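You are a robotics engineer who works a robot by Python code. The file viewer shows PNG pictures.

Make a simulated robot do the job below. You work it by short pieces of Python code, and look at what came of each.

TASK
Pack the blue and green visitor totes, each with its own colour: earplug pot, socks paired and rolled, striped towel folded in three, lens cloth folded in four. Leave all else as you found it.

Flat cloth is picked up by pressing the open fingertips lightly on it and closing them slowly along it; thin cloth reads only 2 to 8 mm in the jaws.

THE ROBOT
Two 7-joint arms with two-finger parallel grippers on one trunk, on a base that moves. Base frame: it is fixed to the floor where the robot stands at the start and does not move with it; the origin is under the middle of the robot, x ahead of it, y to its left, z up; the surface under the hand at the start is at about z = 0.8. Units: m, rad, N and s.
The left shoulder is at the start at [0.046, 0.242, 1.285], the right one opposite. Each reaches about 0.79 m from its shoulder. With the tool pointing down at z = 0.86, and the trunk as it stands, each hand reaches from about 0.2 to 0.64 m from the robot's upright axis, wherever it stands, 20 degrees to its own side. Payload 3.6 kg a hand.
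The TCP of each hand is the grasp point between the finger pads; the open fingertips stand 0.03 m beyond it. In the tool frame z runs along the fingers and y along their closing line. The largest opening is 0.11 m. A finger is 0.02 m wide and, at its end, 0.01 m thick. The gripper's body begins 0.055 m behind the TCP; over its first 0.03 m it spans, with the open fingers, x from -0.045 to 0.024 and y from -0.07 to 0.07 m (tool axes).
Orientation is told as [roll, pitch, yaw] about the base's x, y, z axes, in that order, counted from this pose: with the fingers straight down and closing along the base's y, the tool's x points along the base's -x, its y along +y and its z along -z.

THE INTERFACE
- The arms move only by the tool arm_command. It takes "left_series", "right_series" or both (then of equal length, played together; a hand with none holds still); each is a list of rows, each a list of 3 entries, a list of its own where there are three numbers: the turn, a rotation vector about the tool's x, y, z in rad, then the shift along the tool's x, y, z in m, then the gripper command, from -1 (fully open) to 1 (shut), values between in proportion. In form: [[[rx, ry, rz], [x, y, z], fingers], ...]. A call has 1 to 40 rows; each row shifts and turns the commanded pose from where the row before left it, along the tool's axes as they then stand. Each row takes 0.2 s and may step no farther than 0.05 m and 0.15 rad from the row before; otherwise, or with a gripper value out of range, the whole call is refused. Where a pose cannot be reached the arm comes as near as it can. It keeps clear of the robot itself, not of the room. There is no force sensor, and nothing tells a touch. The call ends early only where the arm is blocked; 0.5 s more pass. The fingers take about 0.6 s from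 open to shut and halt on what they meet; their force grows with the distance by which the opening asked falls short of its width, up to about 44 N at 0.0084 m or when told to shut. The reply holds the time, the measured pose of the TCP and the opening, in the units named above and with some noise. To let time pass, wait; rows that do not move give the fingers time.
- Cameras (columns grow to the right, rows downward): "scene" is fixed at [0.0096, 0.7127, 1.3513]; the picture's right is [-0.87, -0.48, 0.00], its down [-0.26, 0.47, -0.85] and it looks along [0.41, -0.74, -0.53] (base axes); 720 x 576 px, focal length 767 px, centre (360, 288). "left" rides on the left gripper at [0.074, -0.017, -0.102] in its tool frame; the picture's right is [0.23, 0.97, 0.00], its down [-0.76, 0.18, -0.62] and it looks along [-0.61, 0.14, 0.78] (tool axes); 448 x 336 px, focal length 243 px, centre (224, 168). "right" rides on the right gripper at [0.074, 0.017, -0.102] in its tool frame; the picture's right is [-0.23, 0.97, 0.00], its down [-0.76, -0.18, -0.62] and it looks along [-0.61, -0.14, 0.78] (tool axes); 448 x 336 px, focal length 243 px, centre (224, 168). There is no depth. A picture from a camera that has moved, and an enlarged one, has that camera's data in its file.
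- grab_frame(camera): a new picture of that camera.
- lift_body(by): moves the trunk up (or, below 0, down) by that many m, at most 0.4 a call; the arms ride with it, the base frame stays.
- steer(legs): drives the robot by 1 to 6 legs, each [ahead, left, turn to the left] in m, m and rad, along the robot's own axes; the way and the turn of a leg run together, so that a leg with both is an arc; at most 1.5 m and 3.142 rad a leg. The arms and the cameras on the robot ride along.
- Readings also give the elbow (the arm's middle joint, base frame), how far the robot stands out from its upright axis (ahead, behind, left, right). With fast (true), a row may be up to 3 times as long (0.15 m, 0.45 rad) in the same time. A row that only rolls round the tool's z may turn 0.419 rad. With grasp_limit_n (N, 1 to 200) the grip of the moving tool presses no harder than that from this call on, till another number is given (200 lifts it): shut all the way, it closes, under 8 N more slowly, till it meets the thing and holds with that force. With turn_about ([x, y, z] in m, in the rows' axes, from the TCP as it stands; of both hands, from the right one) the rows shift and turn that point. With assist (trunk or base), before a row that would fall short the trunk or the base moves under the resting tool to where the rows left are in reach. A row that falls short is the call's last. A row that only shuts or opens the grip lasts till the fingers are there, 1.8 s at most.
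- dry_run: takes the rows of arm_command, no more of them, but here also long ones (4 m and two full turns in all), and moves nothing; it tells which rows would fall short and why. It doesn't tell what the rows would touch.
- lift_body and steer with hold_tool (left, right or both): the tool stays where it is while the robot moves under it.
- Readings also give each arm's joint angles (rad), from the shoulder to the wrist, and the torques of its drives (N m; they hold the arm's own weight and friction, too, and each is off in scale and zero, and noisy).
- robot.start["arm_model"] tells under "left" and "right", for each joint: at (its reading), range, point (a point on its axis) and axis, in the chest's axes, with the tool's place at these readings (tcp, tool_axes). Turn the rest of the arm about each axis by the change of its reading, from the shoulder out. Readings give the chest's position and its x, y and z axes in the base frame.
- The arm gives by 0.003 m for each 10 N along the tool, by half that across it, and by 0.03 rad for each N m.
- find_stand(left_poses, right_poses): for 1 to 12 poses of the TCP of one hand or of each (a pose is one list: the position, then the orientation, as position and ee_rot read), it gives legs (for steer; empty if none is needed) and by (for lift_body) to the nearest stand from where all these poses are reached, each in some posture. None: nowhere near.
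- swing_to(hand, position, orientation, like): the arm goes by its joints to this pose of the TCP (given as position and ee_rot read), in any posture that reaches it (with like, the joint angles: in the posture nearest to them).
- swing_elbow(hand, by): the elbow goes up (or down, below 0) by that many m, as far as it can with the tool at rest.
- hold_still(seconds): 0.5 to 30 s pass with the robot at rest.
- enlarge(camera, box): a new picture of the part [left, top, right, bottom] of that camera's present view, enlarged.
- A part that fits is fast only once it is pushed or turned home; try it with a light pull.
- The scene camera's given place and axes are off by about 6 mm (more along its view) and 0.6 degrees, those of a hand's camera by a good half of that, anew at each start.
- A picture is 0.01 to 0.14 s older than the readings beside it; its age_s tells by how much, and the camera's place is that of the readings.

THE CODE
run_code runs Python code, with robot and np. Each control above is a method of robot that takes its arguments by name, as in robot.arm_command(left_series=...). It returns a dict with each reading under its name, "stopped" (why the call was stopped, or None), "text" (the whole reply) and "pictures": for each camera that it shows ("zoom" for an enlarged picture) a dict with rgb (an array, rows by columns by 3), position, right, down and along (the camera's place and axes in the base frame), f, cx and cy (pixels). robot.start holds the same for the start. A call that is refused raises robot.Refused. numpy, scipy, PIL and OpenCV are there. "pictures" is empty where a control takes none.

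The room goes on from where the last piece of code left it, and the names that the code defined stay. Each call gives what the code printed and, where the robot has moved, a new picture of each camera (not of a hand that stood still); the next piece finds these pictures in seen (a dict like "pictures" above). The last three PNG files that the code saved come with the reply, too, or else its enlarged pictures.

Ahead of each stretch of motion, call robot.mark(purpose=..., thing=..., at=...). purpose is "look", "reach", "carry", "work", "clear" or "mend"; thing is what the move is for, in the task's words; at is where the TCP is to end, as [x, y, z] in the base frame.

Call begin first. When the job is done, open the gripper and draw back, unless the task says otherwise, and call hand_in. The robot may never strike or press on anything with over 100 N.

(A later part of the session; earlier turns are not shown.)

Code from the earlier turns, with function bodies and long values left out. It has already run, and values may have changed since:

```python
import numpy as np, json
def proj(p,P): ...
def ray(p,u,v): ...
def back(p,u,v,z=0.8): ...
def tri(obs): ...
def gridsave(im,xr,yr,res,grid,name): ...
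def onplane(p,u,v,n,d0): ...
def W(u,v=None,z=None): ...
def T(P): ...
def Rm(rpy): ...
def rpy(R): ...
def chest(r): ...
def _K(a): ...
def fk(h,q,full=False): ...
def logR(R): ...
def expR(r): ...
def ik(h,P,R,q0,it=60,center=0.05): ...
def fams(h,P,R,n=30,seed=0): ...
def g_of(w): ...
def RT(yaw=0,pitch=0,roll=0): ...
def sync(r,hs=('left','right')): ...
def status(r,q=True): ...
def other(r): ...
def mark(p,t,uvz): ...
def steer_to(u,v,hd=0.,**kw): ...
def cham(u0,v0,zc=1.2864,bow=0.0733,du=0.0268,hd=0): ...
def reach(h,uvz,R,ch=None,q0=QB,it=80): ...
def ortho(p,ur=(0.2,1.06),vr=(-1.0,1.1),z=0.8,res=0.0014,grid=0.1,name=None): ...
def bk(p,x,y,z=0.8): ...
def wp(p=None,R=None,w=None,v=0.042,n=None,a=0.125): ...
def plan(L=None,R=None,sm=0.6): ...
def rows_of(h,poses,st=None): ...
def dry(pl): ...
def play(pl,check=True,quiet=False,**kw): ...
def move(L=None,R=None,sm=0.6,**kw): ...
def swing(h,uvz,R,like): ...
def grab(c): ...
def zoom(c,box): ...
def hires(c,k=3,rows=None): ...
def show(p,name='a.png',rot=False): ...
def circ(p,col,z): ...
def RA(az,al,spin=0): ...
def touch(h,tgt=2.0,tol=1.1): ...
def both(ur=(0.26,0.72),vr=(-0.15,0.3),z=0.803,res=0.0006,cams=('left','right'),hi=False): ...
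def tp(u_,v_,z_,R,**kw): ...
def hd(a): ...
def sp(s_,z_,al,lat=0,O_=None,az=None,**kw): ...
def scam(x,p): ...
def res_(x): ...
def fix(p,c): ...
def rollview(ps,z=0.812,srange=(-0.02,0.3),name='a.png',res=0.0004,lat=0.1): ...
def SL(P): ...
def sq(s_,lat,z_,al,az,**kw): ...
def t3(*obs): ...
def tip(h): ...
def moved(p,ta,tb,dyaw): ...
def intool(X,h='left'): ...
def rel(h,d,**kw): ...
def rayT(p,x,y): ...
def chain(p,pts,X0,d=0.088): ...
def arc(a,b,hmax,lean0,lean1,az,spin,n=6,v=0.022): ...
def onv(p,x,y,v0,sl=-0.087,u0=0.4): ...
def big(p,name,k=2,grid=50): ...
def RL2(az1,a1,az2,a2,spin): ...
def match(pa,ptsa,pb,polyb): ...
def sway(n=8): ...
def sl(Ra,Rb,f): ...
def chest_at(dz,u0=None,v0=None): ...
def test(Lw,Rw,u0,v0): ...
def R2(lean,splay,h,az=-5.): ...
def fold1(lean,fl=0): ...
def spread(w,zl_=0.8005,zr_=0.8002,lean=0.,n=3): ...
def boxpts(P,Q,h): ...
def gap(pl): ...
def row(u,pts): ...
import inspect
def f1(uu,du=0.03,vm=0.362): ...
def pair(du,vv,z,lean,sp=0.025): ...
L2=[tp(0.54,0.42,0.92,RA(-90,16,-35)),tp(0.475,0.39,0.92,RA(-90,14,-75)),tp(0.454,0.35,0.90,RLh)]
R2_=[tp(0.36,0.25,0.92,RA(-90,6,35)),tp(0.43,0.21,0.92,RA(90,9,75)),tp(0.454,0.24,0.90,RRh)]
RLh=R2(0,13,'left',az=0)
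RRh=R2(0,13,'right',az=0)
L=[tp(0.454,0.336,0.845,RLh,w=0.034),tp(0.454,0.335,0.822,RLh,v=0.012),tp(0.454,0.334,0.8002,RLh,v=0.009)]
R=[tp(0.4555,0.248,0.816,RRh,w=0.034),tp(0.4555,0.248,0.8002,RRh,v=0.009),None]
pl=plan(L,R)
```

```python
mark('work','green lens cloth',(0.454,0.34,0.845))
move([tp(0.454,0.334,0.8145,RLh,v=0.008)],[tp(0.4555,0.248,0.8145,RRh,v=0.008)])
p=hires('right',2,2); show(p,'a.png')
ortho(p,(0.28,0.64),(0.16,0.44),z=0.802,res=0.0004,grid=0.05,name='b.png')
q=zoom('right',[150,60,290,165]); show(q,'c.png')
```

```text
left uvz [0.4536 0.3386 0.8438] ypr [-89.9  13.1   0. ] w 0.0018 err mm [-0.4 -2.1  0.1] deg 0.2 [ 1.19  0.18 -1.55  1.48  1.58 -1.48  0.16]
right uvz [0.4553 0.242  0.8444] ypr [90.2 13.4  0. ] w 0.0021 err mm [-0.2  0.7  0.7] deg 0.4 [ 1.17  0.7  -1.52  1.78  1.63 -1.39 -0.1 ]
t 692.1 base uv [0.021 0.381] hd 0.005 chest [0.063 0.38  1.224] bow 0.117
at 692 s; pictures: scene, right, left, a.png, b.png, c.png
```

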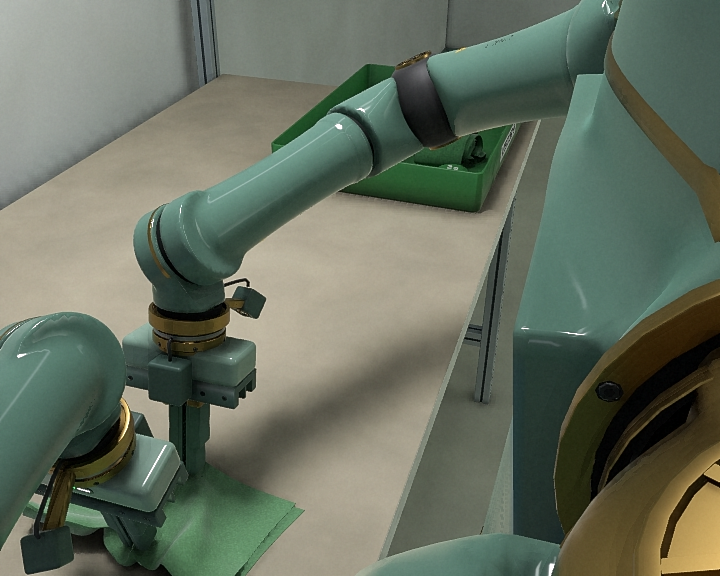

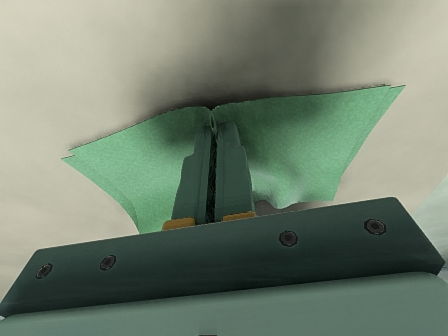

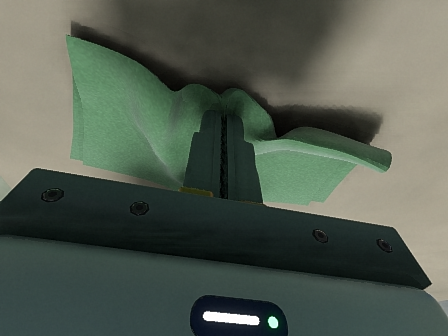

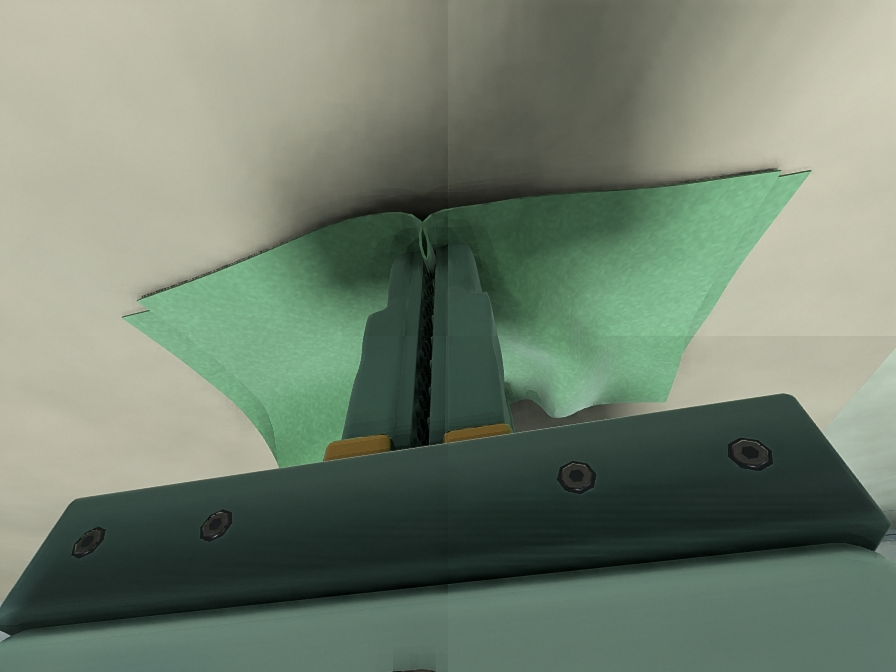

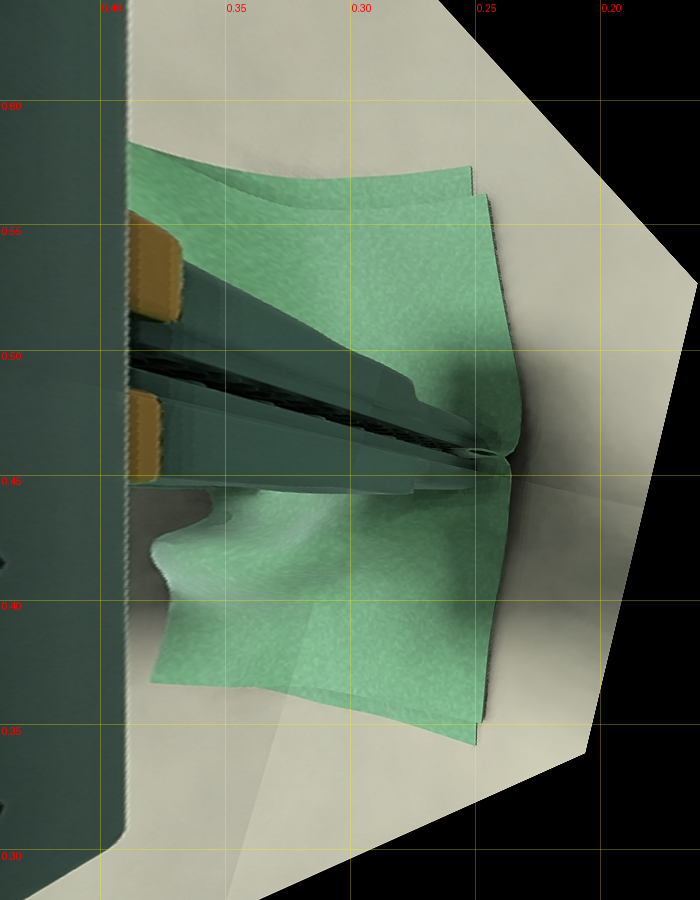

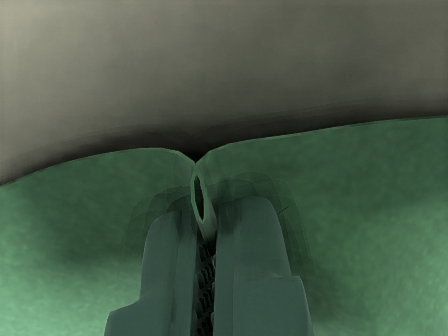

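```python
p=hires('left',2,2); show(p,'a.png')
q=zoom('scene',[0,440,320,576]); show(q,'b.png')
q=zoom('left',[130,40,330,190]); big(q,'c.png',2)
```

```text
at 692 s; pictures: a.png, b.png, c.png
```

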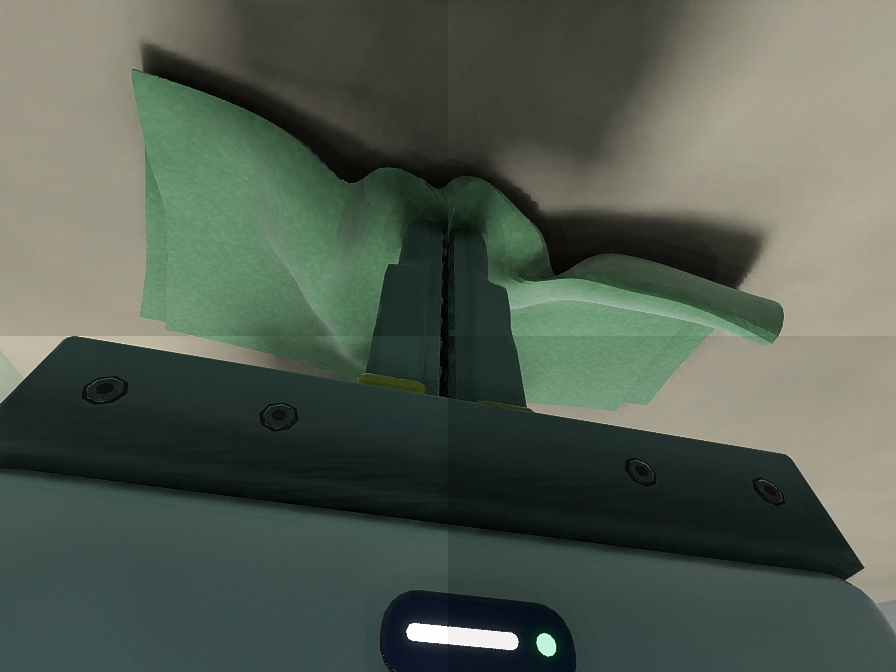

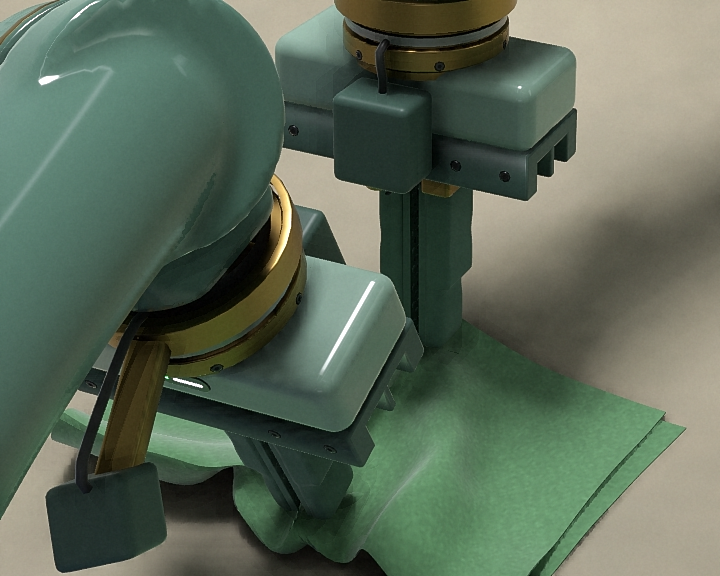

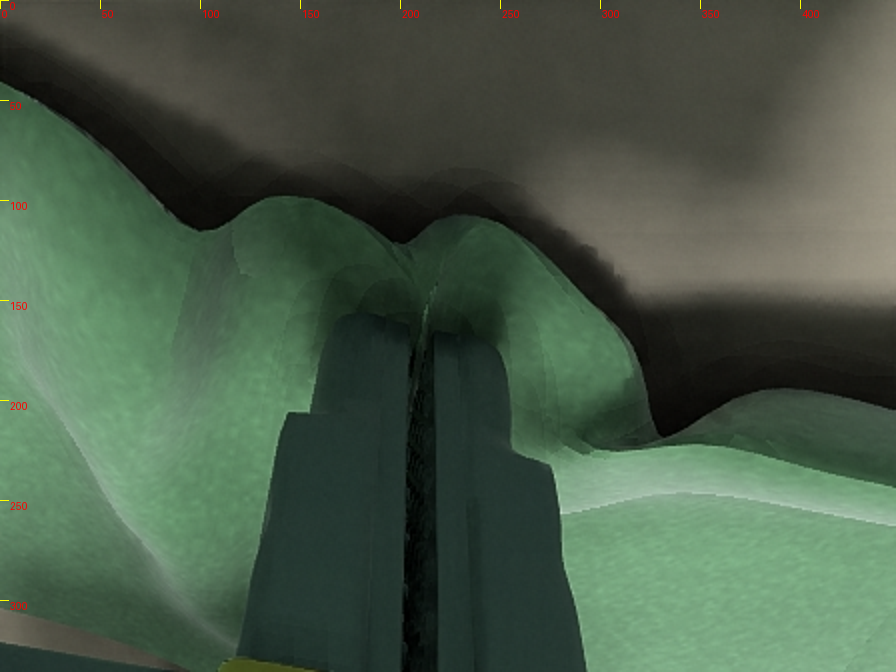

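```python
mark('mend','green lens cloth',(0.454,0.34,0.831))
move([tp(0.454,0.334,0.8013,RLh,v=0.007),wp(n=1),wp(w=0.037,n=8),wp(n=1)],[tp(0.4555,0.248,0.8013,RRh,v=0.007),wp(n=1),wp(w=0.037,n=8),wp(n=1)],sm=0)
both((0.28,0.64),(0.16,0.44),z=0.802,res=0.0004,hi=True)
```

```text
left uvz [0.4536 0.3385 0.8328] ypr [-90.2  13.1   0.2] w 0.0361 err mm [-0.4 -2.2  2.3] deg 0.3 [ 1.17  0.18 -1.55  1.45  1.55 -1.45  0.13]
right uvz [0.4555 0.2411 0.8322] ypr [90.1 13.2 -0.2] w 0.0367 err mm [ 0.  -0.1  1.7] deg 0.3 [ 1.15  0.7  -1.52  1.75  1.6  -1.36 -0.12]
t 700.0 base uv [0.021 0.381] hd 0.005 chest [0.062 0.38  1.224] bow 0.116
at 700 s; pictures: scene, right, left, a.png, b.png
```

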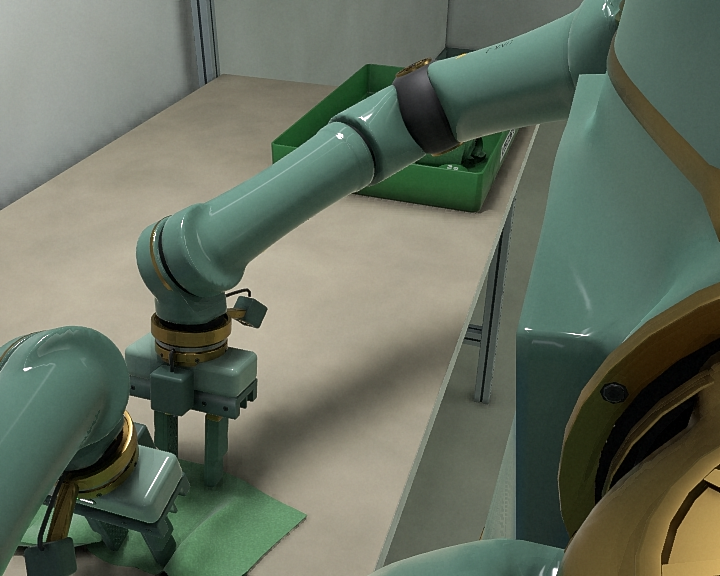

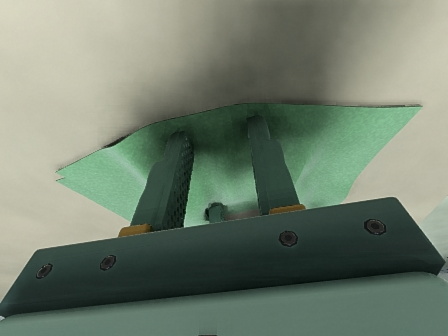

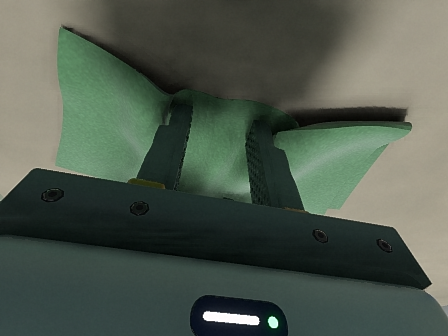

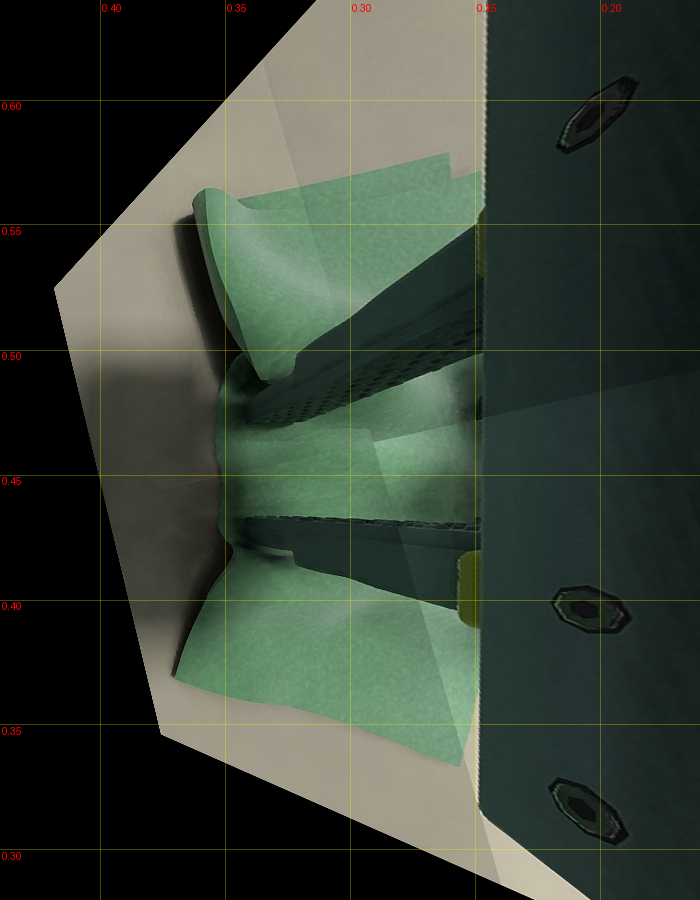

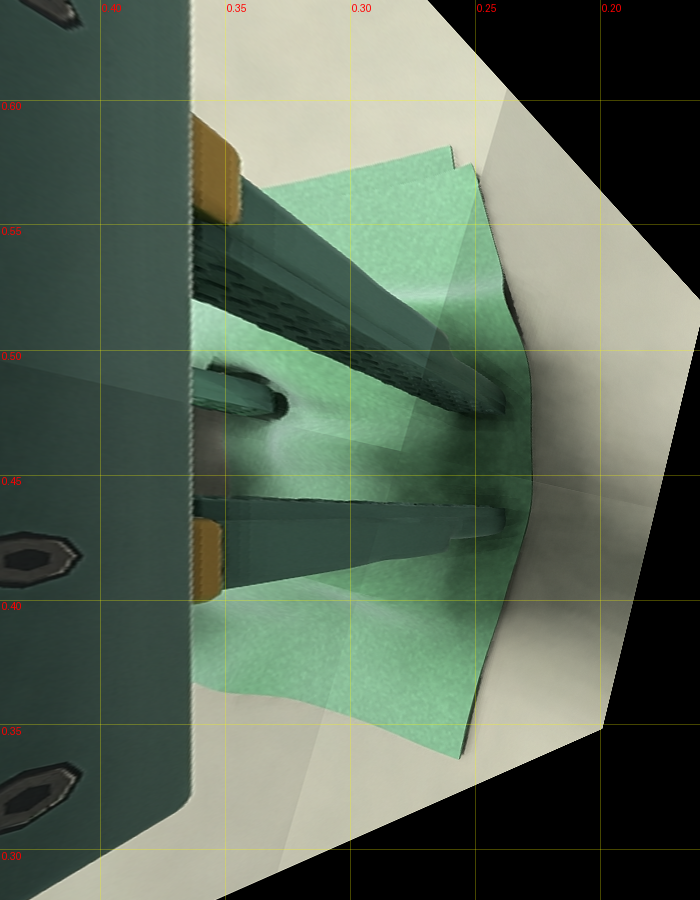

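```python
mark('mend','green lens cloth',(0.454,0.36,0.92))
move([tp(0.454,0.337,0.83,RLh,v=0.015),tp(0.454,0.35,0.89,RLh)],[tp(0.4555,0.246,0.83,RRh,v=0.015),tp(0.4555,0.235,0.89,RRh)])
p=hires('left',2,2); show(p,'a.png')
ortho(p,(0.28,0.64),(0.16,0.44),z=0.802,res=0.0004,grid=0.05,name='b.png')
p=hires('right',2,2); ortho(p,(0.28,0.64),(0.16,0.44),z=0.802,res=0.0004,grid=0.05,name='c.png')
```

```text
left uvz [0.4537 0.3545 0.9195] ypr [-90.1  13.    0.1] w 0.0367 err mm [-0.3 -2.3  0.3] deg 0.2 [ 1.34  0.26 -1.51  1.65  1.75 -1.6   0.28]
right uvz [0.4555 0.2283 0.9191] ypr [90.  13.2 -0. ] w 0.0369 err mm [-0.   0.  -0.1] deg 0.2 [ 1.32  0.79 -1.48  1.92  1.81 -1.52 -0.01]
t 701.4 base uv [0.021 0.381] hd 0.005 chest [0.062 0.38  1.224] bow 0.117
at 701 s; pictures: scene, right, left, a.png, b.png, c.png
```

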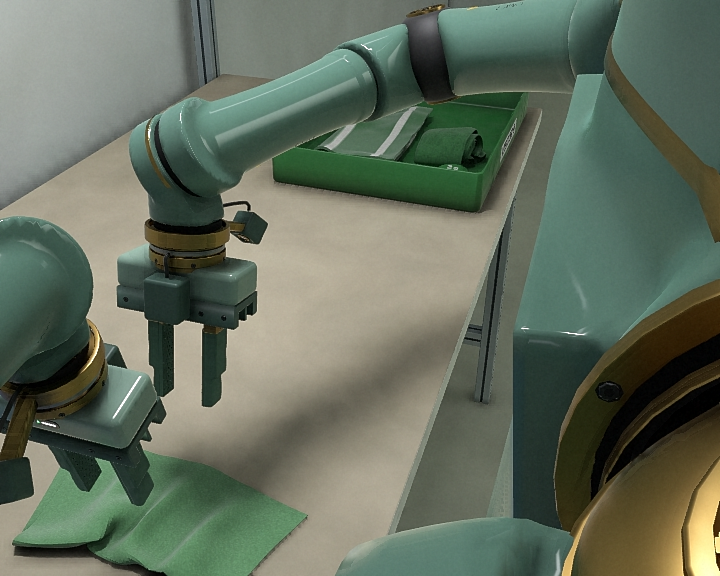

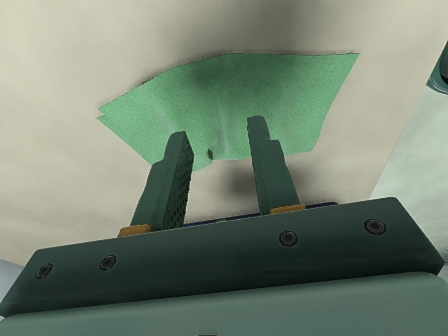

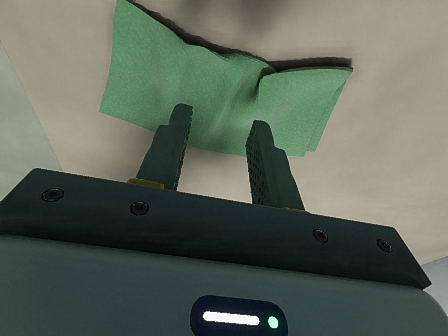

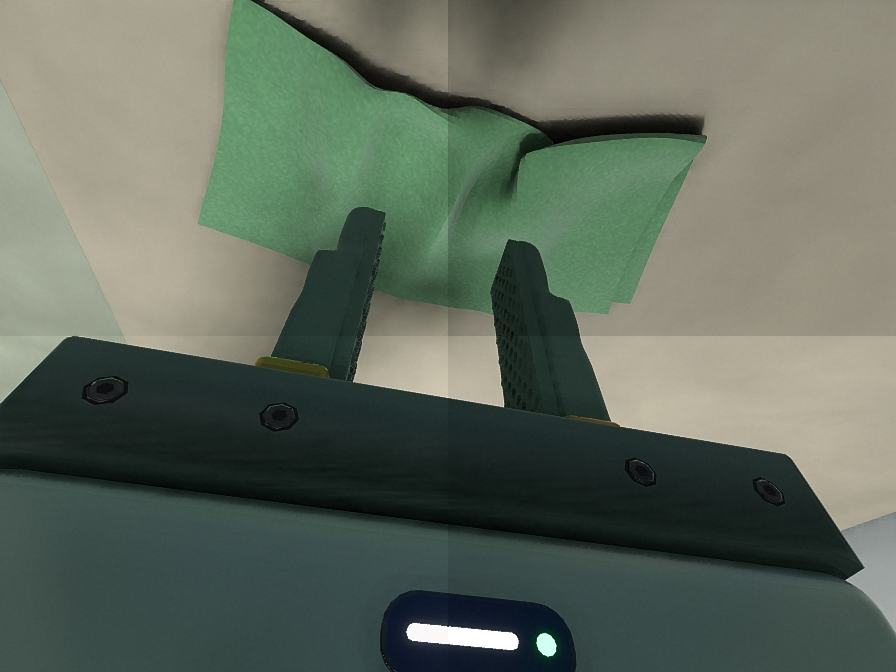

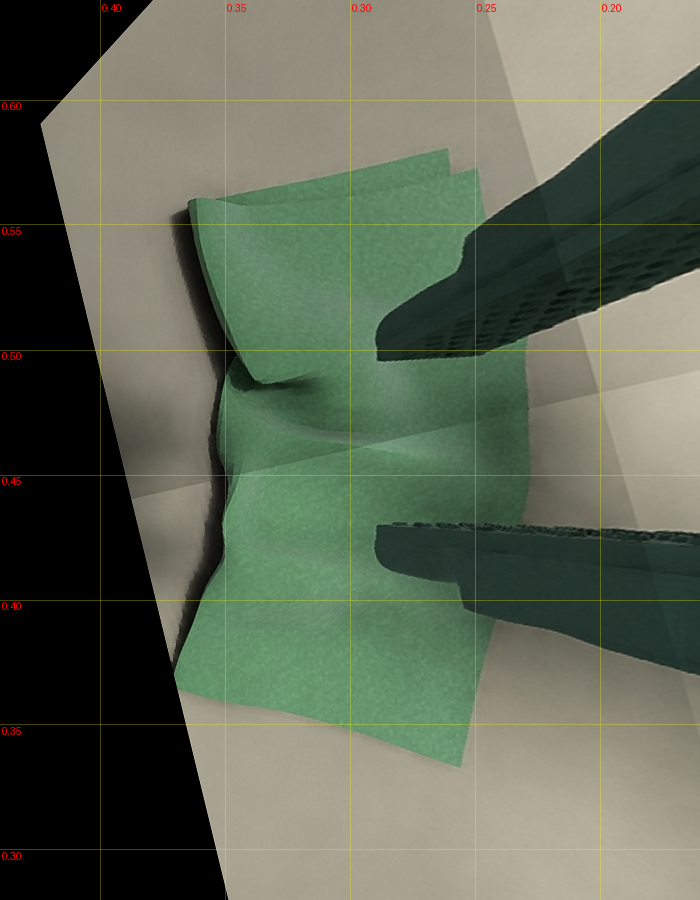

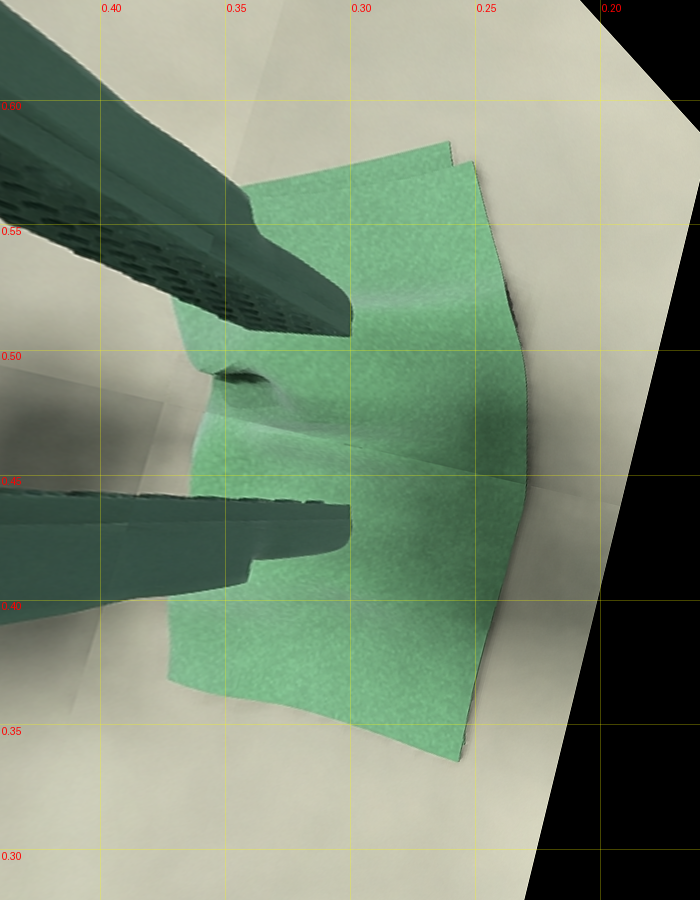

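```python
pl_=hires('left',2,2);pr=hires('right',2,2);ps=grab('scene')
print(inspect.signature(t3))
q=zoom('scene',[0,440,320,576]); show(q,'a.png')
def flipw(h,u0_,u1_,vv,l1=25,hm=0.105,sp=0.022,spl=13):
    out=[];n=6
    for k in range(1,n+1):
        th=np.pi*k/n;f=(1-np.cos(th))/2
        out.append(tp(u0_+f*(u1_-u0_),vv,0.812+hm*np.sin(th),R2(-3.5+(l1+3.5)*k/n,spl,h,az=0),v=sp))
    return out
L=[tp(0.5525,0.356,0.80,R2(-3.5,13,'left',az=13)),tp(0.60,0.355,0.806,R2(-3.5,13,'left',az=0)),None,None]+flipw('left',0.60,0.378,0.355)
R=[tp(0.379,0.367,0.80,RRh),None,tp(0.48,0.27,0.86,RRh),tp(0.60,0.27,0.80,R2(-3.5,13,'right',az=0))]+flipw('right',0.60,0.378,0.27)
print(test(L,R,0.021,0.381))
print(gap(plan(L,R,sm=0)))
```

```text
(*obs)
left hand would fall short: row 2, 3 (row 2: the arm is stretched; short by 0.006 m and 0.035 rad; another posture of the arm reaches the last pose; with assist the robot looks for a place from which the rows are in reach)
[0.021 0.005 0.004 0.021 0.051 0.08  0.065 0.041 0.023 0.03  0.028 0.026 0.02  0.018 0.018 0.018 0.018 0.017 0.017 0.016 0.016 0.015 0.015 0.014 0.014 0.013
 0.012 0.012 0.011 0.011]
at 701 s; pictures: scene, a.png
```

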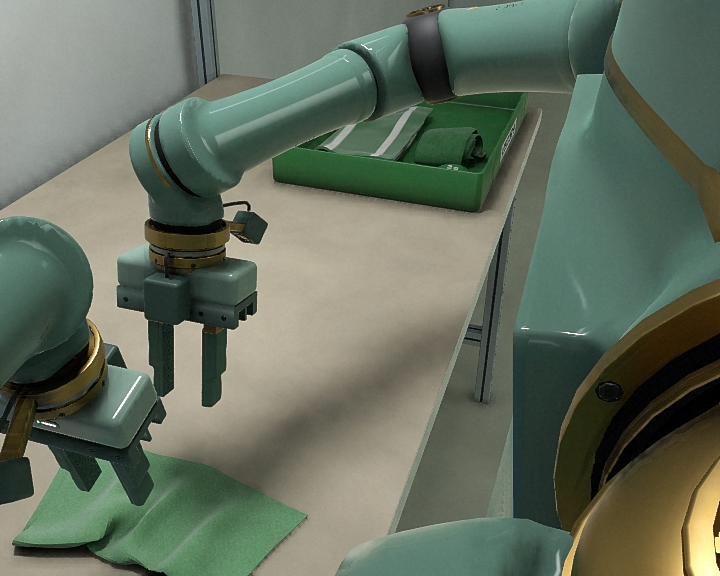

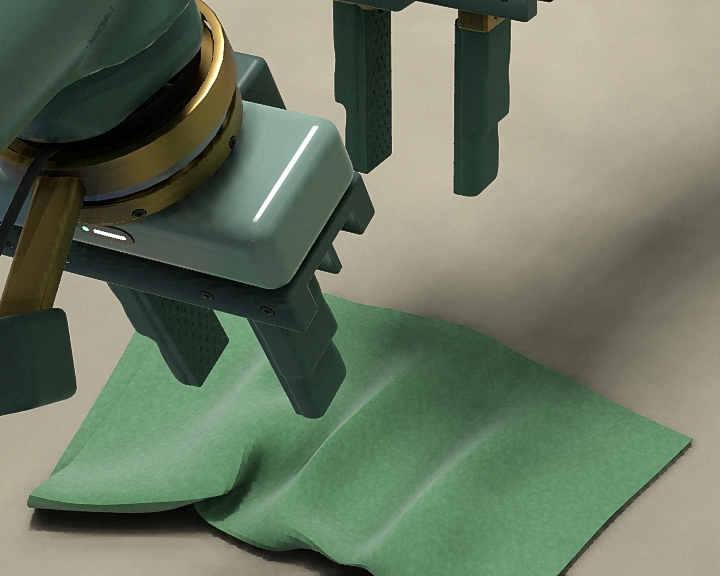

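```python
RP=R2(4,6,'right',az=0)
for base in ((0.021,0.30),(0.035,0.30),(0.045,0.30)):
  for l1 in (18,28):
    L=[tp(0.5525,0.356,0.80,R2(-3.5,13,'left',az=13)),tp(0.605,0.355,0.806,R2(-3.5,13,'left',az=0)),None,None]+flipw('left',0.605,0.378,0.355,l1)
    R=[tp(0.379,0.367,0.80,RRh),None,tp(0.48,0.27,0.86,RRh),tp(0.605,0.27,0.80,R2(-3.5,13,'right',az=0))]+flipw('right',0.605,0.378,0.27,l1)
    print(base,l1,test(L,R,*base)[:300])
import io,contextlib
src=inspect.getsource(boxpts);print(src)
```

```text
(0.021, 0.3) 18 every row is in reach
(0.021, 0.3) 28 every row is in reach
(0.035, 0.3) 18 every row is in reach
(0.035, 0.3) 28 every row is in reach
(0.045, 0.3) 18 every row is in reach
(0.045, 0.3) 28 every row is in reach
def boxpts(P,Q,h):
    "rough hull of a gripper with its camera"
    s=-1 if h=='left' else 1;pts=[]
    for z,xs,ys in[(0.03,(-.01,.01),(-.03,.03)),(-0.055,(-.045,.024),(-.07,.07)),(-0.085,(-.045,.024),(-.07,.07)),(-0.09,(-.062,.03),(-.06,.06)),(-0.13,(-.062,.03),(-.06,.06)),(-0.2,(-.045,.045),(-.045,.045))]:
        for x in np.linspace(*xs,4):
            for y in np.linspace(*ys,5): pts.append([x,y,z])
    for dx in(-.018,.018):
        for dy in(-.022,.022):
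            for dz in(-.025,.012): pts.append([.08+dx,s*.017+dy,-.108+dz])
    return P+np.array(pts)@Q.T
at 701 s; pictures: scene
```

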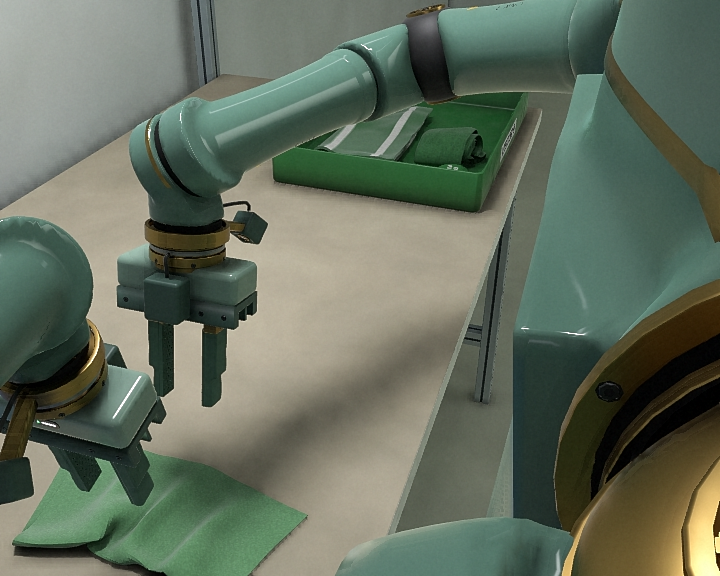

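```python
mark('mend','green lens cloth',(0.553,0.362,0.875))
steer_to(0.04,0.30,hold_tool='both')
RLp=R2(-3.5,12,'left',az=13);RRp=R2(3,10,'right',az=0)
L=[tp(0.535,0.365,0.885,R2(-2,12,'left',az=7),w=0.028),tp(0.5525,0.356,0.848,RLp)]
R=[tp(0.38,0.255,0.88,RRp,w=0.0),tp(0.379,0.365,0.84,RRp)]
pl=plan(L,R);print(gap(pl))
if gap(pl).min()>0.012:
    play(pl)
    p=hires('left',2,2); show(p,'a.png')
    ortho(p,(0.45,0.64),(0.22,0.42),z=0.802,res=0.00025,grid=0.02,name='b.png')
    p=hires('right',2,2); ortho(p,(0.30,0.52),(0.22,0.42),z=0.802,res=0.00025,grid=0.02,name='c.png')
```

```text
left uvz [0.454  0.3553 0.9189] ypr [-89.8  13.1   0.1] w 0.0367 err mm [0. 0. 0.] deg 0.0 [ 1.31  0.53 -1.51  1.9   1.74 -1.58  0.26]
right uvz [0.457  0.2285 0.9187] ypr [90.2 13.2  0.2] w 0.0369 err mm [0. 0. 0.] deg 0.0 [ 1.34  0.57 -1.54  1.91  1.76 -1.55  0.21]
t 704.0 base uv [0.041 0.299] hd 0.001 chest [0.083 0.299 1.224] bow 0.117
[0.043 0.034 0.04  0.035 0.034 0.037]
left uvz [0.553  0.3625 0.877 ] ypr [-76.6  12.   -3.5] w 0.0276 err mm [ 0.1  0.  -0.3] deg 0.1 [ 1.28  0.38 -1.46  1.38  1.78 -1.52  0.08]
right uvz [0.3773 0.3601 0.8693] ypr [90.3  9.9 -3.2] w 0.0 err mm [-0.1  0.3 -0.2] deg 0.2 [ 1.26  0.15 -1.7   1.83  1.5  -1.6   0.64]
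t 705.7 base uv [0.041 0.299] hd 0.001 chest [0.082 0.299 1.224] bow 0.117
at 706 s; pictures: scene, right, left, a.png, b.png, c.png
```

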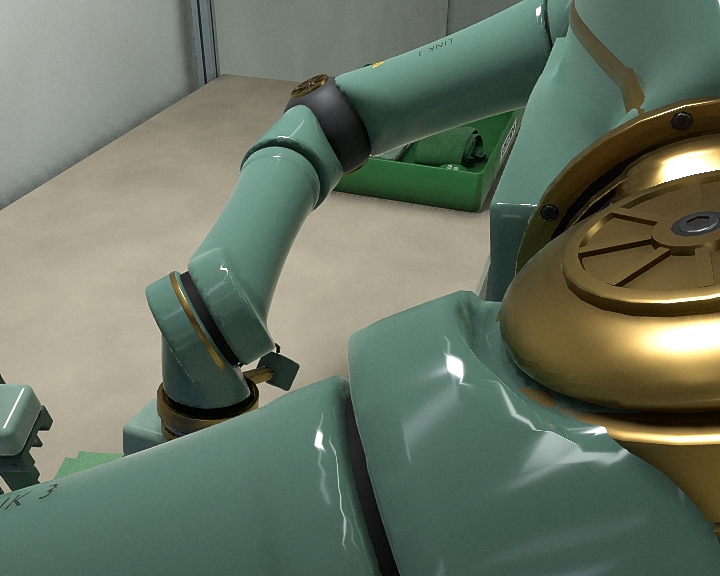

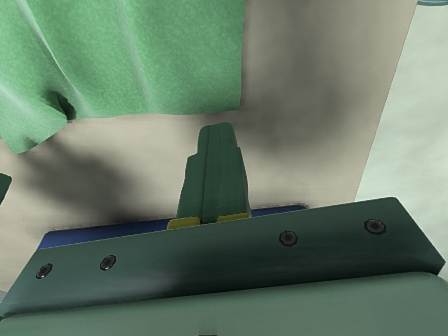

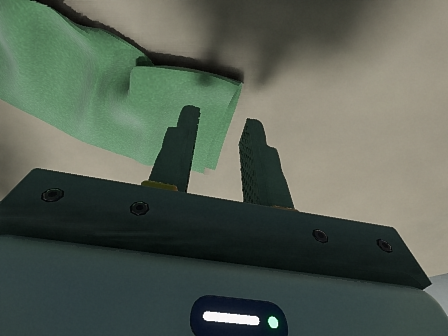

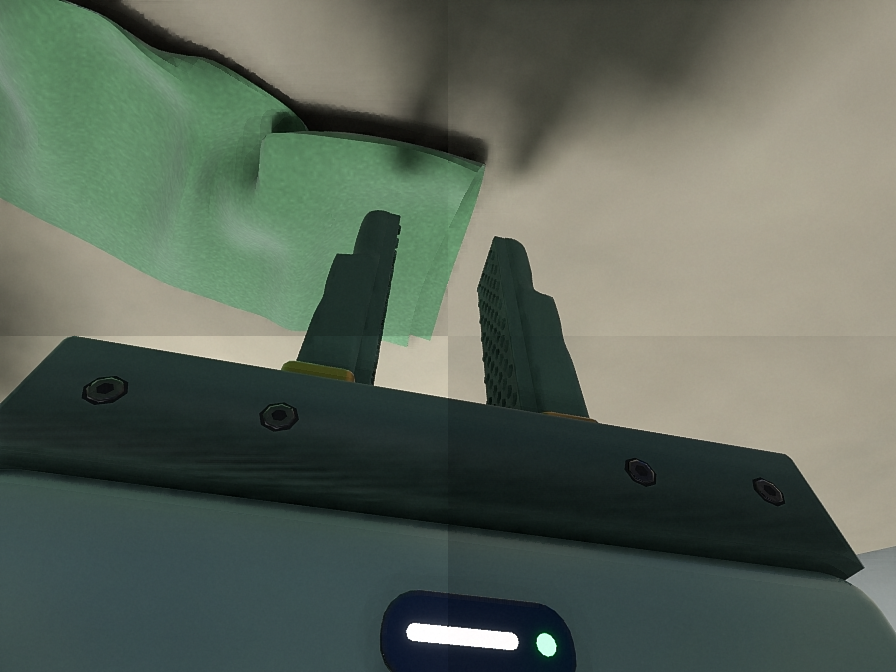

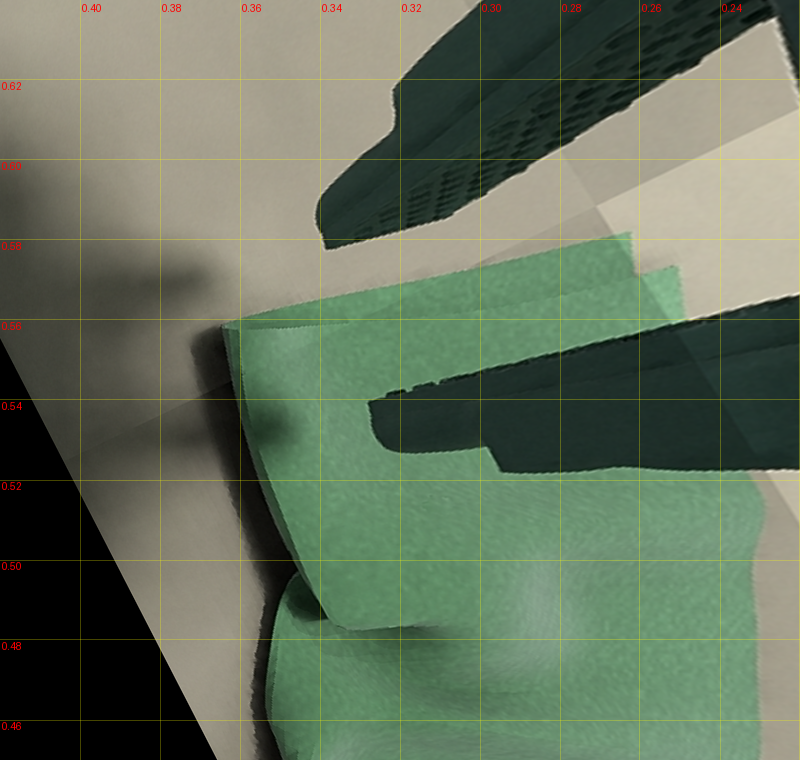

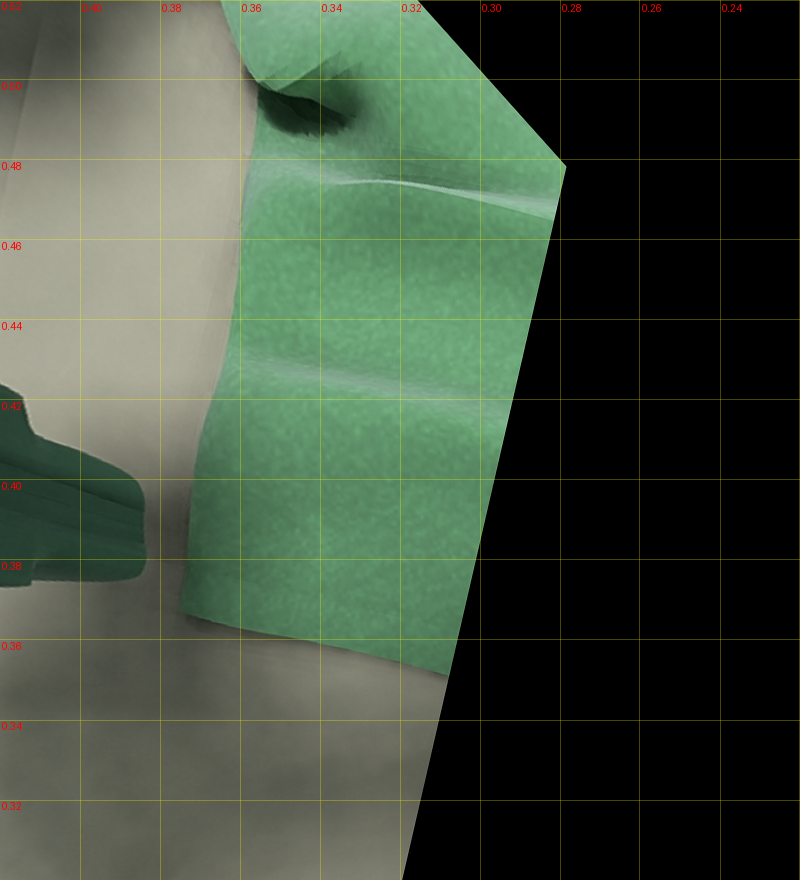

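```python
mark('mend','green lens cloth',(0.553,0.36,0.83))
L=[tp(0.5525,0.353,0.82,RLp,v=0.02),tp(0.5525,0.353,0.7998,RLp,v=0.009)]
R=[tp(0.381,0.366,0.815,RRp,v=0.02),tp(0.381,0.366,0.801,RRp,v=0.009)]
move(L,R)
p=hires('left',2,2); show(p,'a.png')
ortho(p,(0.45,0.64),(0.22,0.42),z=0.802,res=0.00025,grid=0.02,name='b.png')
```

```text
left uvz [0.5524 0.3595 0.8317] ypr [-76.7  12.1  -3.4] w 0.0273 err mm [-0.5 -0.   2.6] deg 0.2 [ 1.2   0.33 -1.46  1.28  1.7  -1.44 -0.01]
right uvz [0.3792 0.3608 0.8326] ypr [90.4 10.  -3.3] w 0.0 err mm [-0.3 -0.   2.1] deg 0.3 [ 1.18  0.14 -1.72  1.74  1.41 -1.53  0.56]
t 706.9 base uv [0.041 0.299] hd 0.001 chest [0.081 0.299 1.224] bow 0.115
at 707 s; pictures: scene, right, left, a.png, b.png
```

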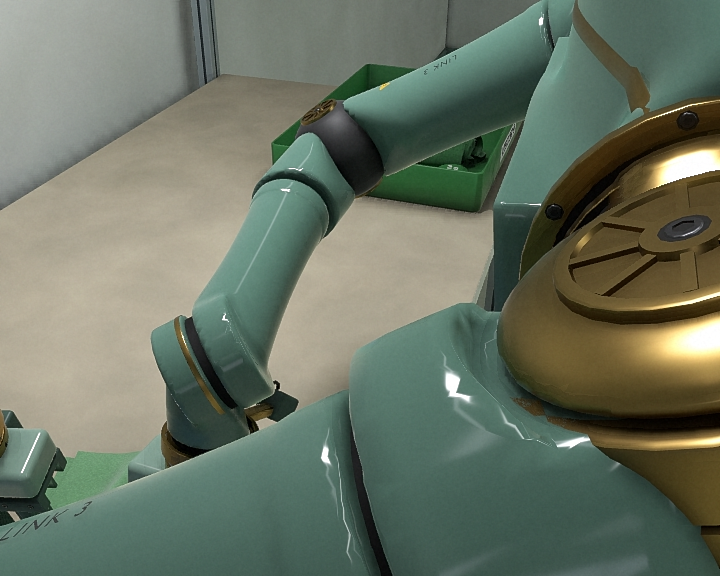

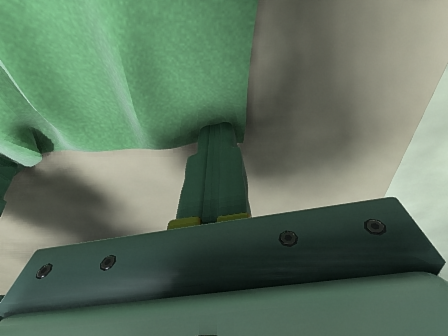

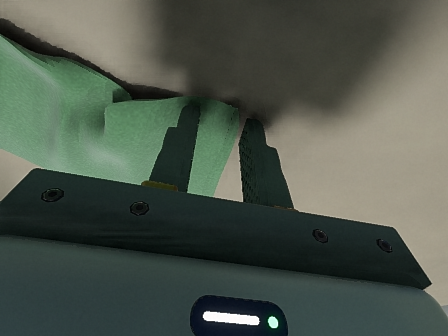

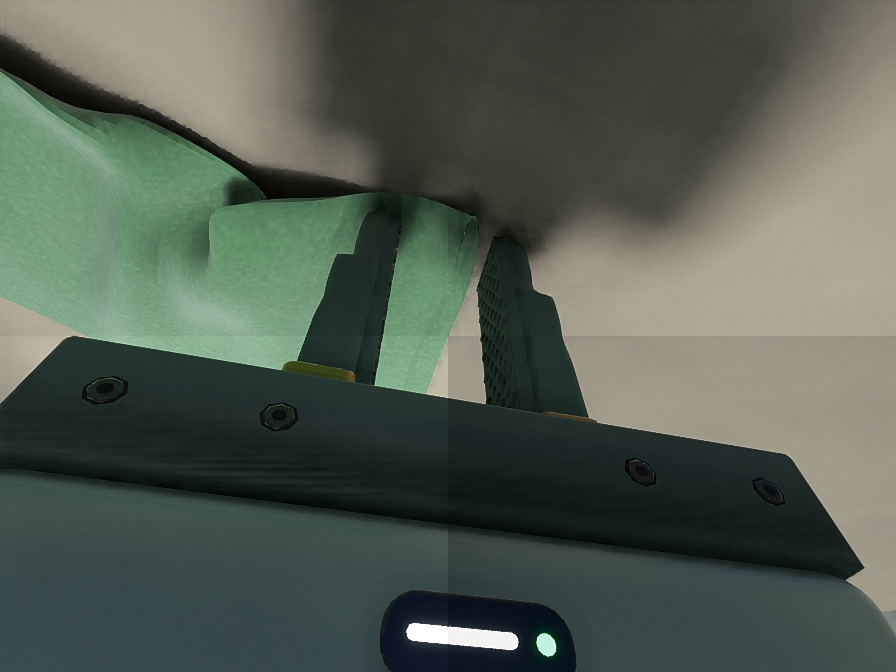

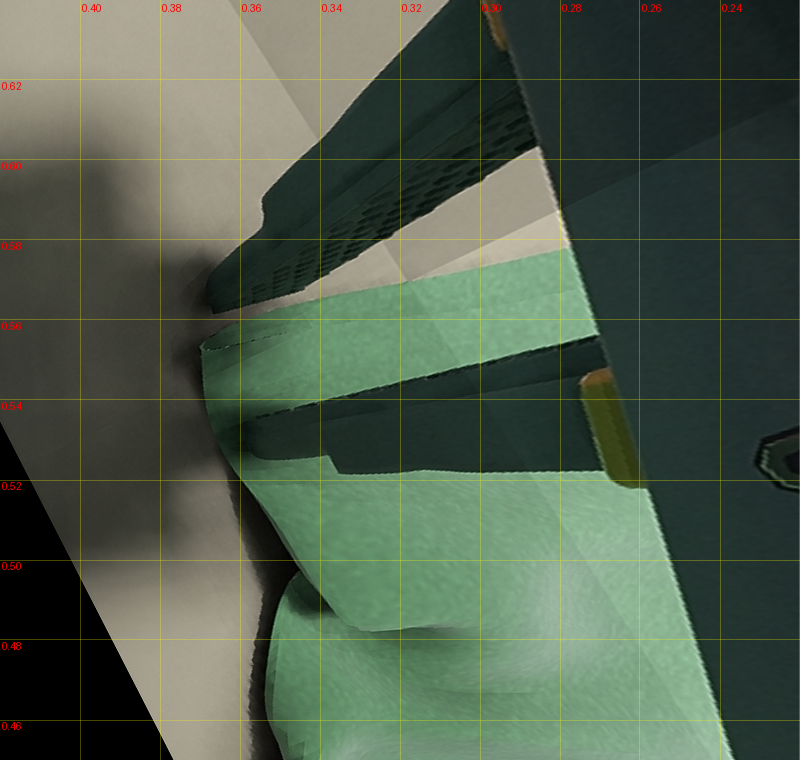

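```python
a13=hd(13)
c0=np.array([0.5525,0.353,0.7998]);c1=c0-0.008*np.array([np.cos(np.radians(13)),np.sin(np.radians(13)),0])
move([wp(w=0.02,n=2),tp(*c1,RLp,w=0.0,n=5),wp(n=2)],None,sm=0)
p=hires('left',2,2); show(p,'a.png')
q=zoom('left',[160,70,290,168]); big(q,'b.png',2)
```

```text
left uvz [0.5461 0.3574 0.8317] ypr [-76.6  12.1  -3.3] w 0.0021 err mm [ 1.  -0.2  2.6] deg 0.3 [ 1.19  0.35 -1.47  1.32  1.69 -1.44  0.02]
right uvz [0.3794 0.3607 0.8326] ypr [90.4 10.  -3.2] w 0.0 err mm [-0.1 -0.1  2.1] deg 0.2 [ 1.18  0.14 -1.72  1.74  1.41 -1.54  0.57]
t 708.9 base uv [0.041 0.299] hd 0.001 chest [0.081 0.298 1.224] bow 0.116
at 709 s; pictures: scene, left, a.png, b.png
```

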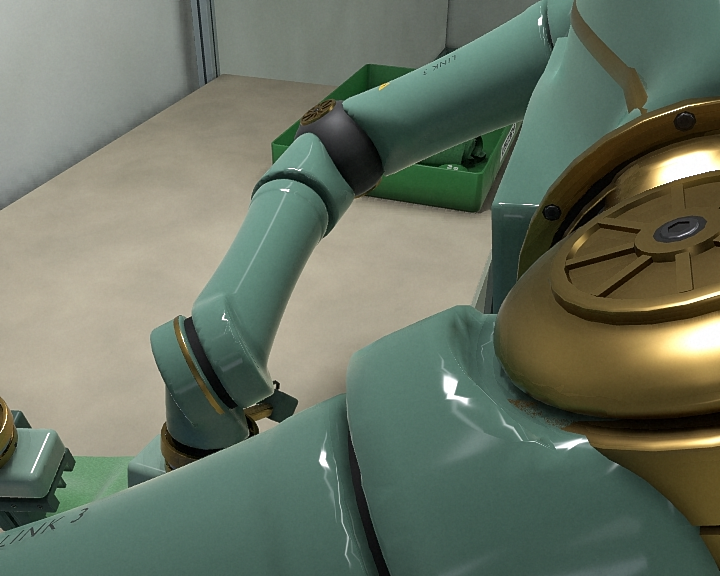

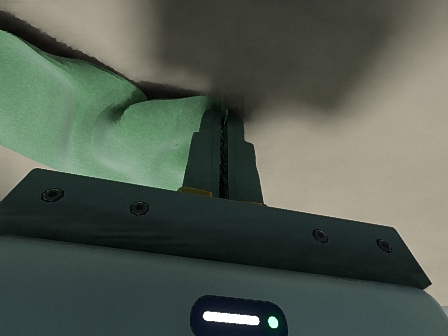

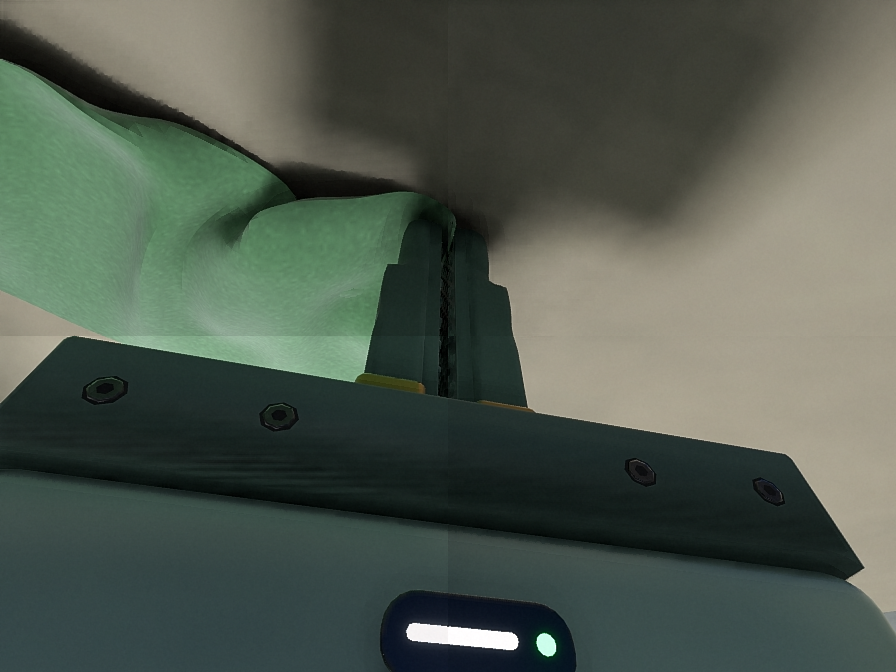

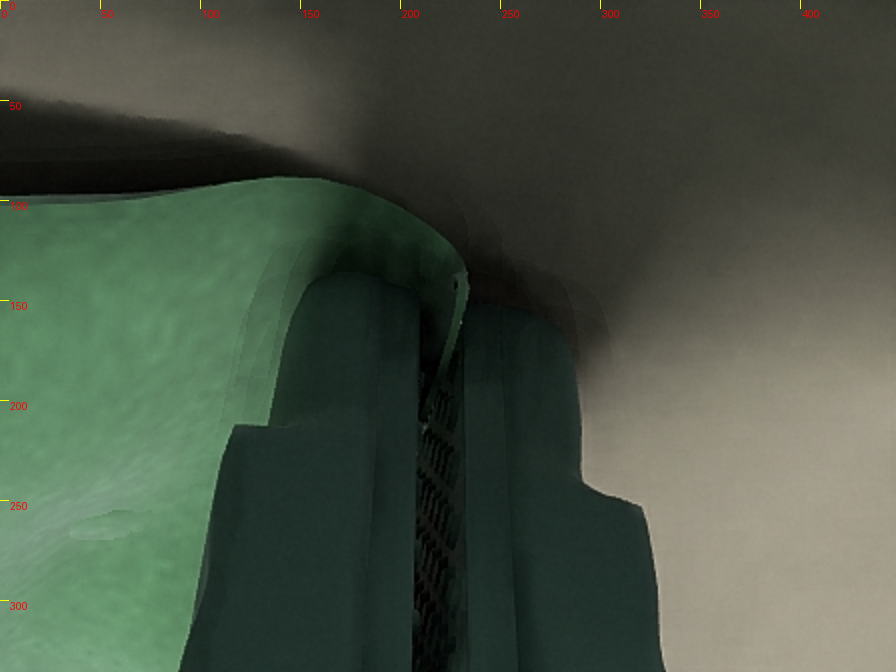

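```python
mark('mend','green lens cloth',(0.592,0.361,0.84))
RL0=R2(-3.5,12,'left',az=0)
move([tp(c1[0]+0.003,c1[1],0.809,RLp,v=0.008),tp(0.591,0.354,0.809,RL0,v=0.011)],None)
p=hires('left',2,2); show(p,'a.png')
ortho(p,(0.40,0.64),(0.20,0.42),z=0.802,res=0.0003,grid=0.02,name='b.png')
p=hires('right',2,2); show(p,'c.png')
```

```text
left uvz [0.593  0.3606 0.8386] ypr [-89.7  11.7  -3.7] w 0.0021 err mm [0.2 0.4 0.3] deg 0.3 [ 1.23  0.2  -1.4   0.96  1.81 -1.54 -0.41]
right uvz [0.3795 0.3608 0.8326] ypr [90.4 10.  -3.2] w 0.0 err mm [0.  0.  2.1] deg 0.2 [ 1.18  0.14 -1.72  1.74  1.41 -1.54  0.57]
t 710.8 base uv [0.041 0.299] hd 0.001 chest [0.082 0.298 1.224] bow 0.116
at 711 s; pictures: scene, left, a.png, b.png, c.png
```

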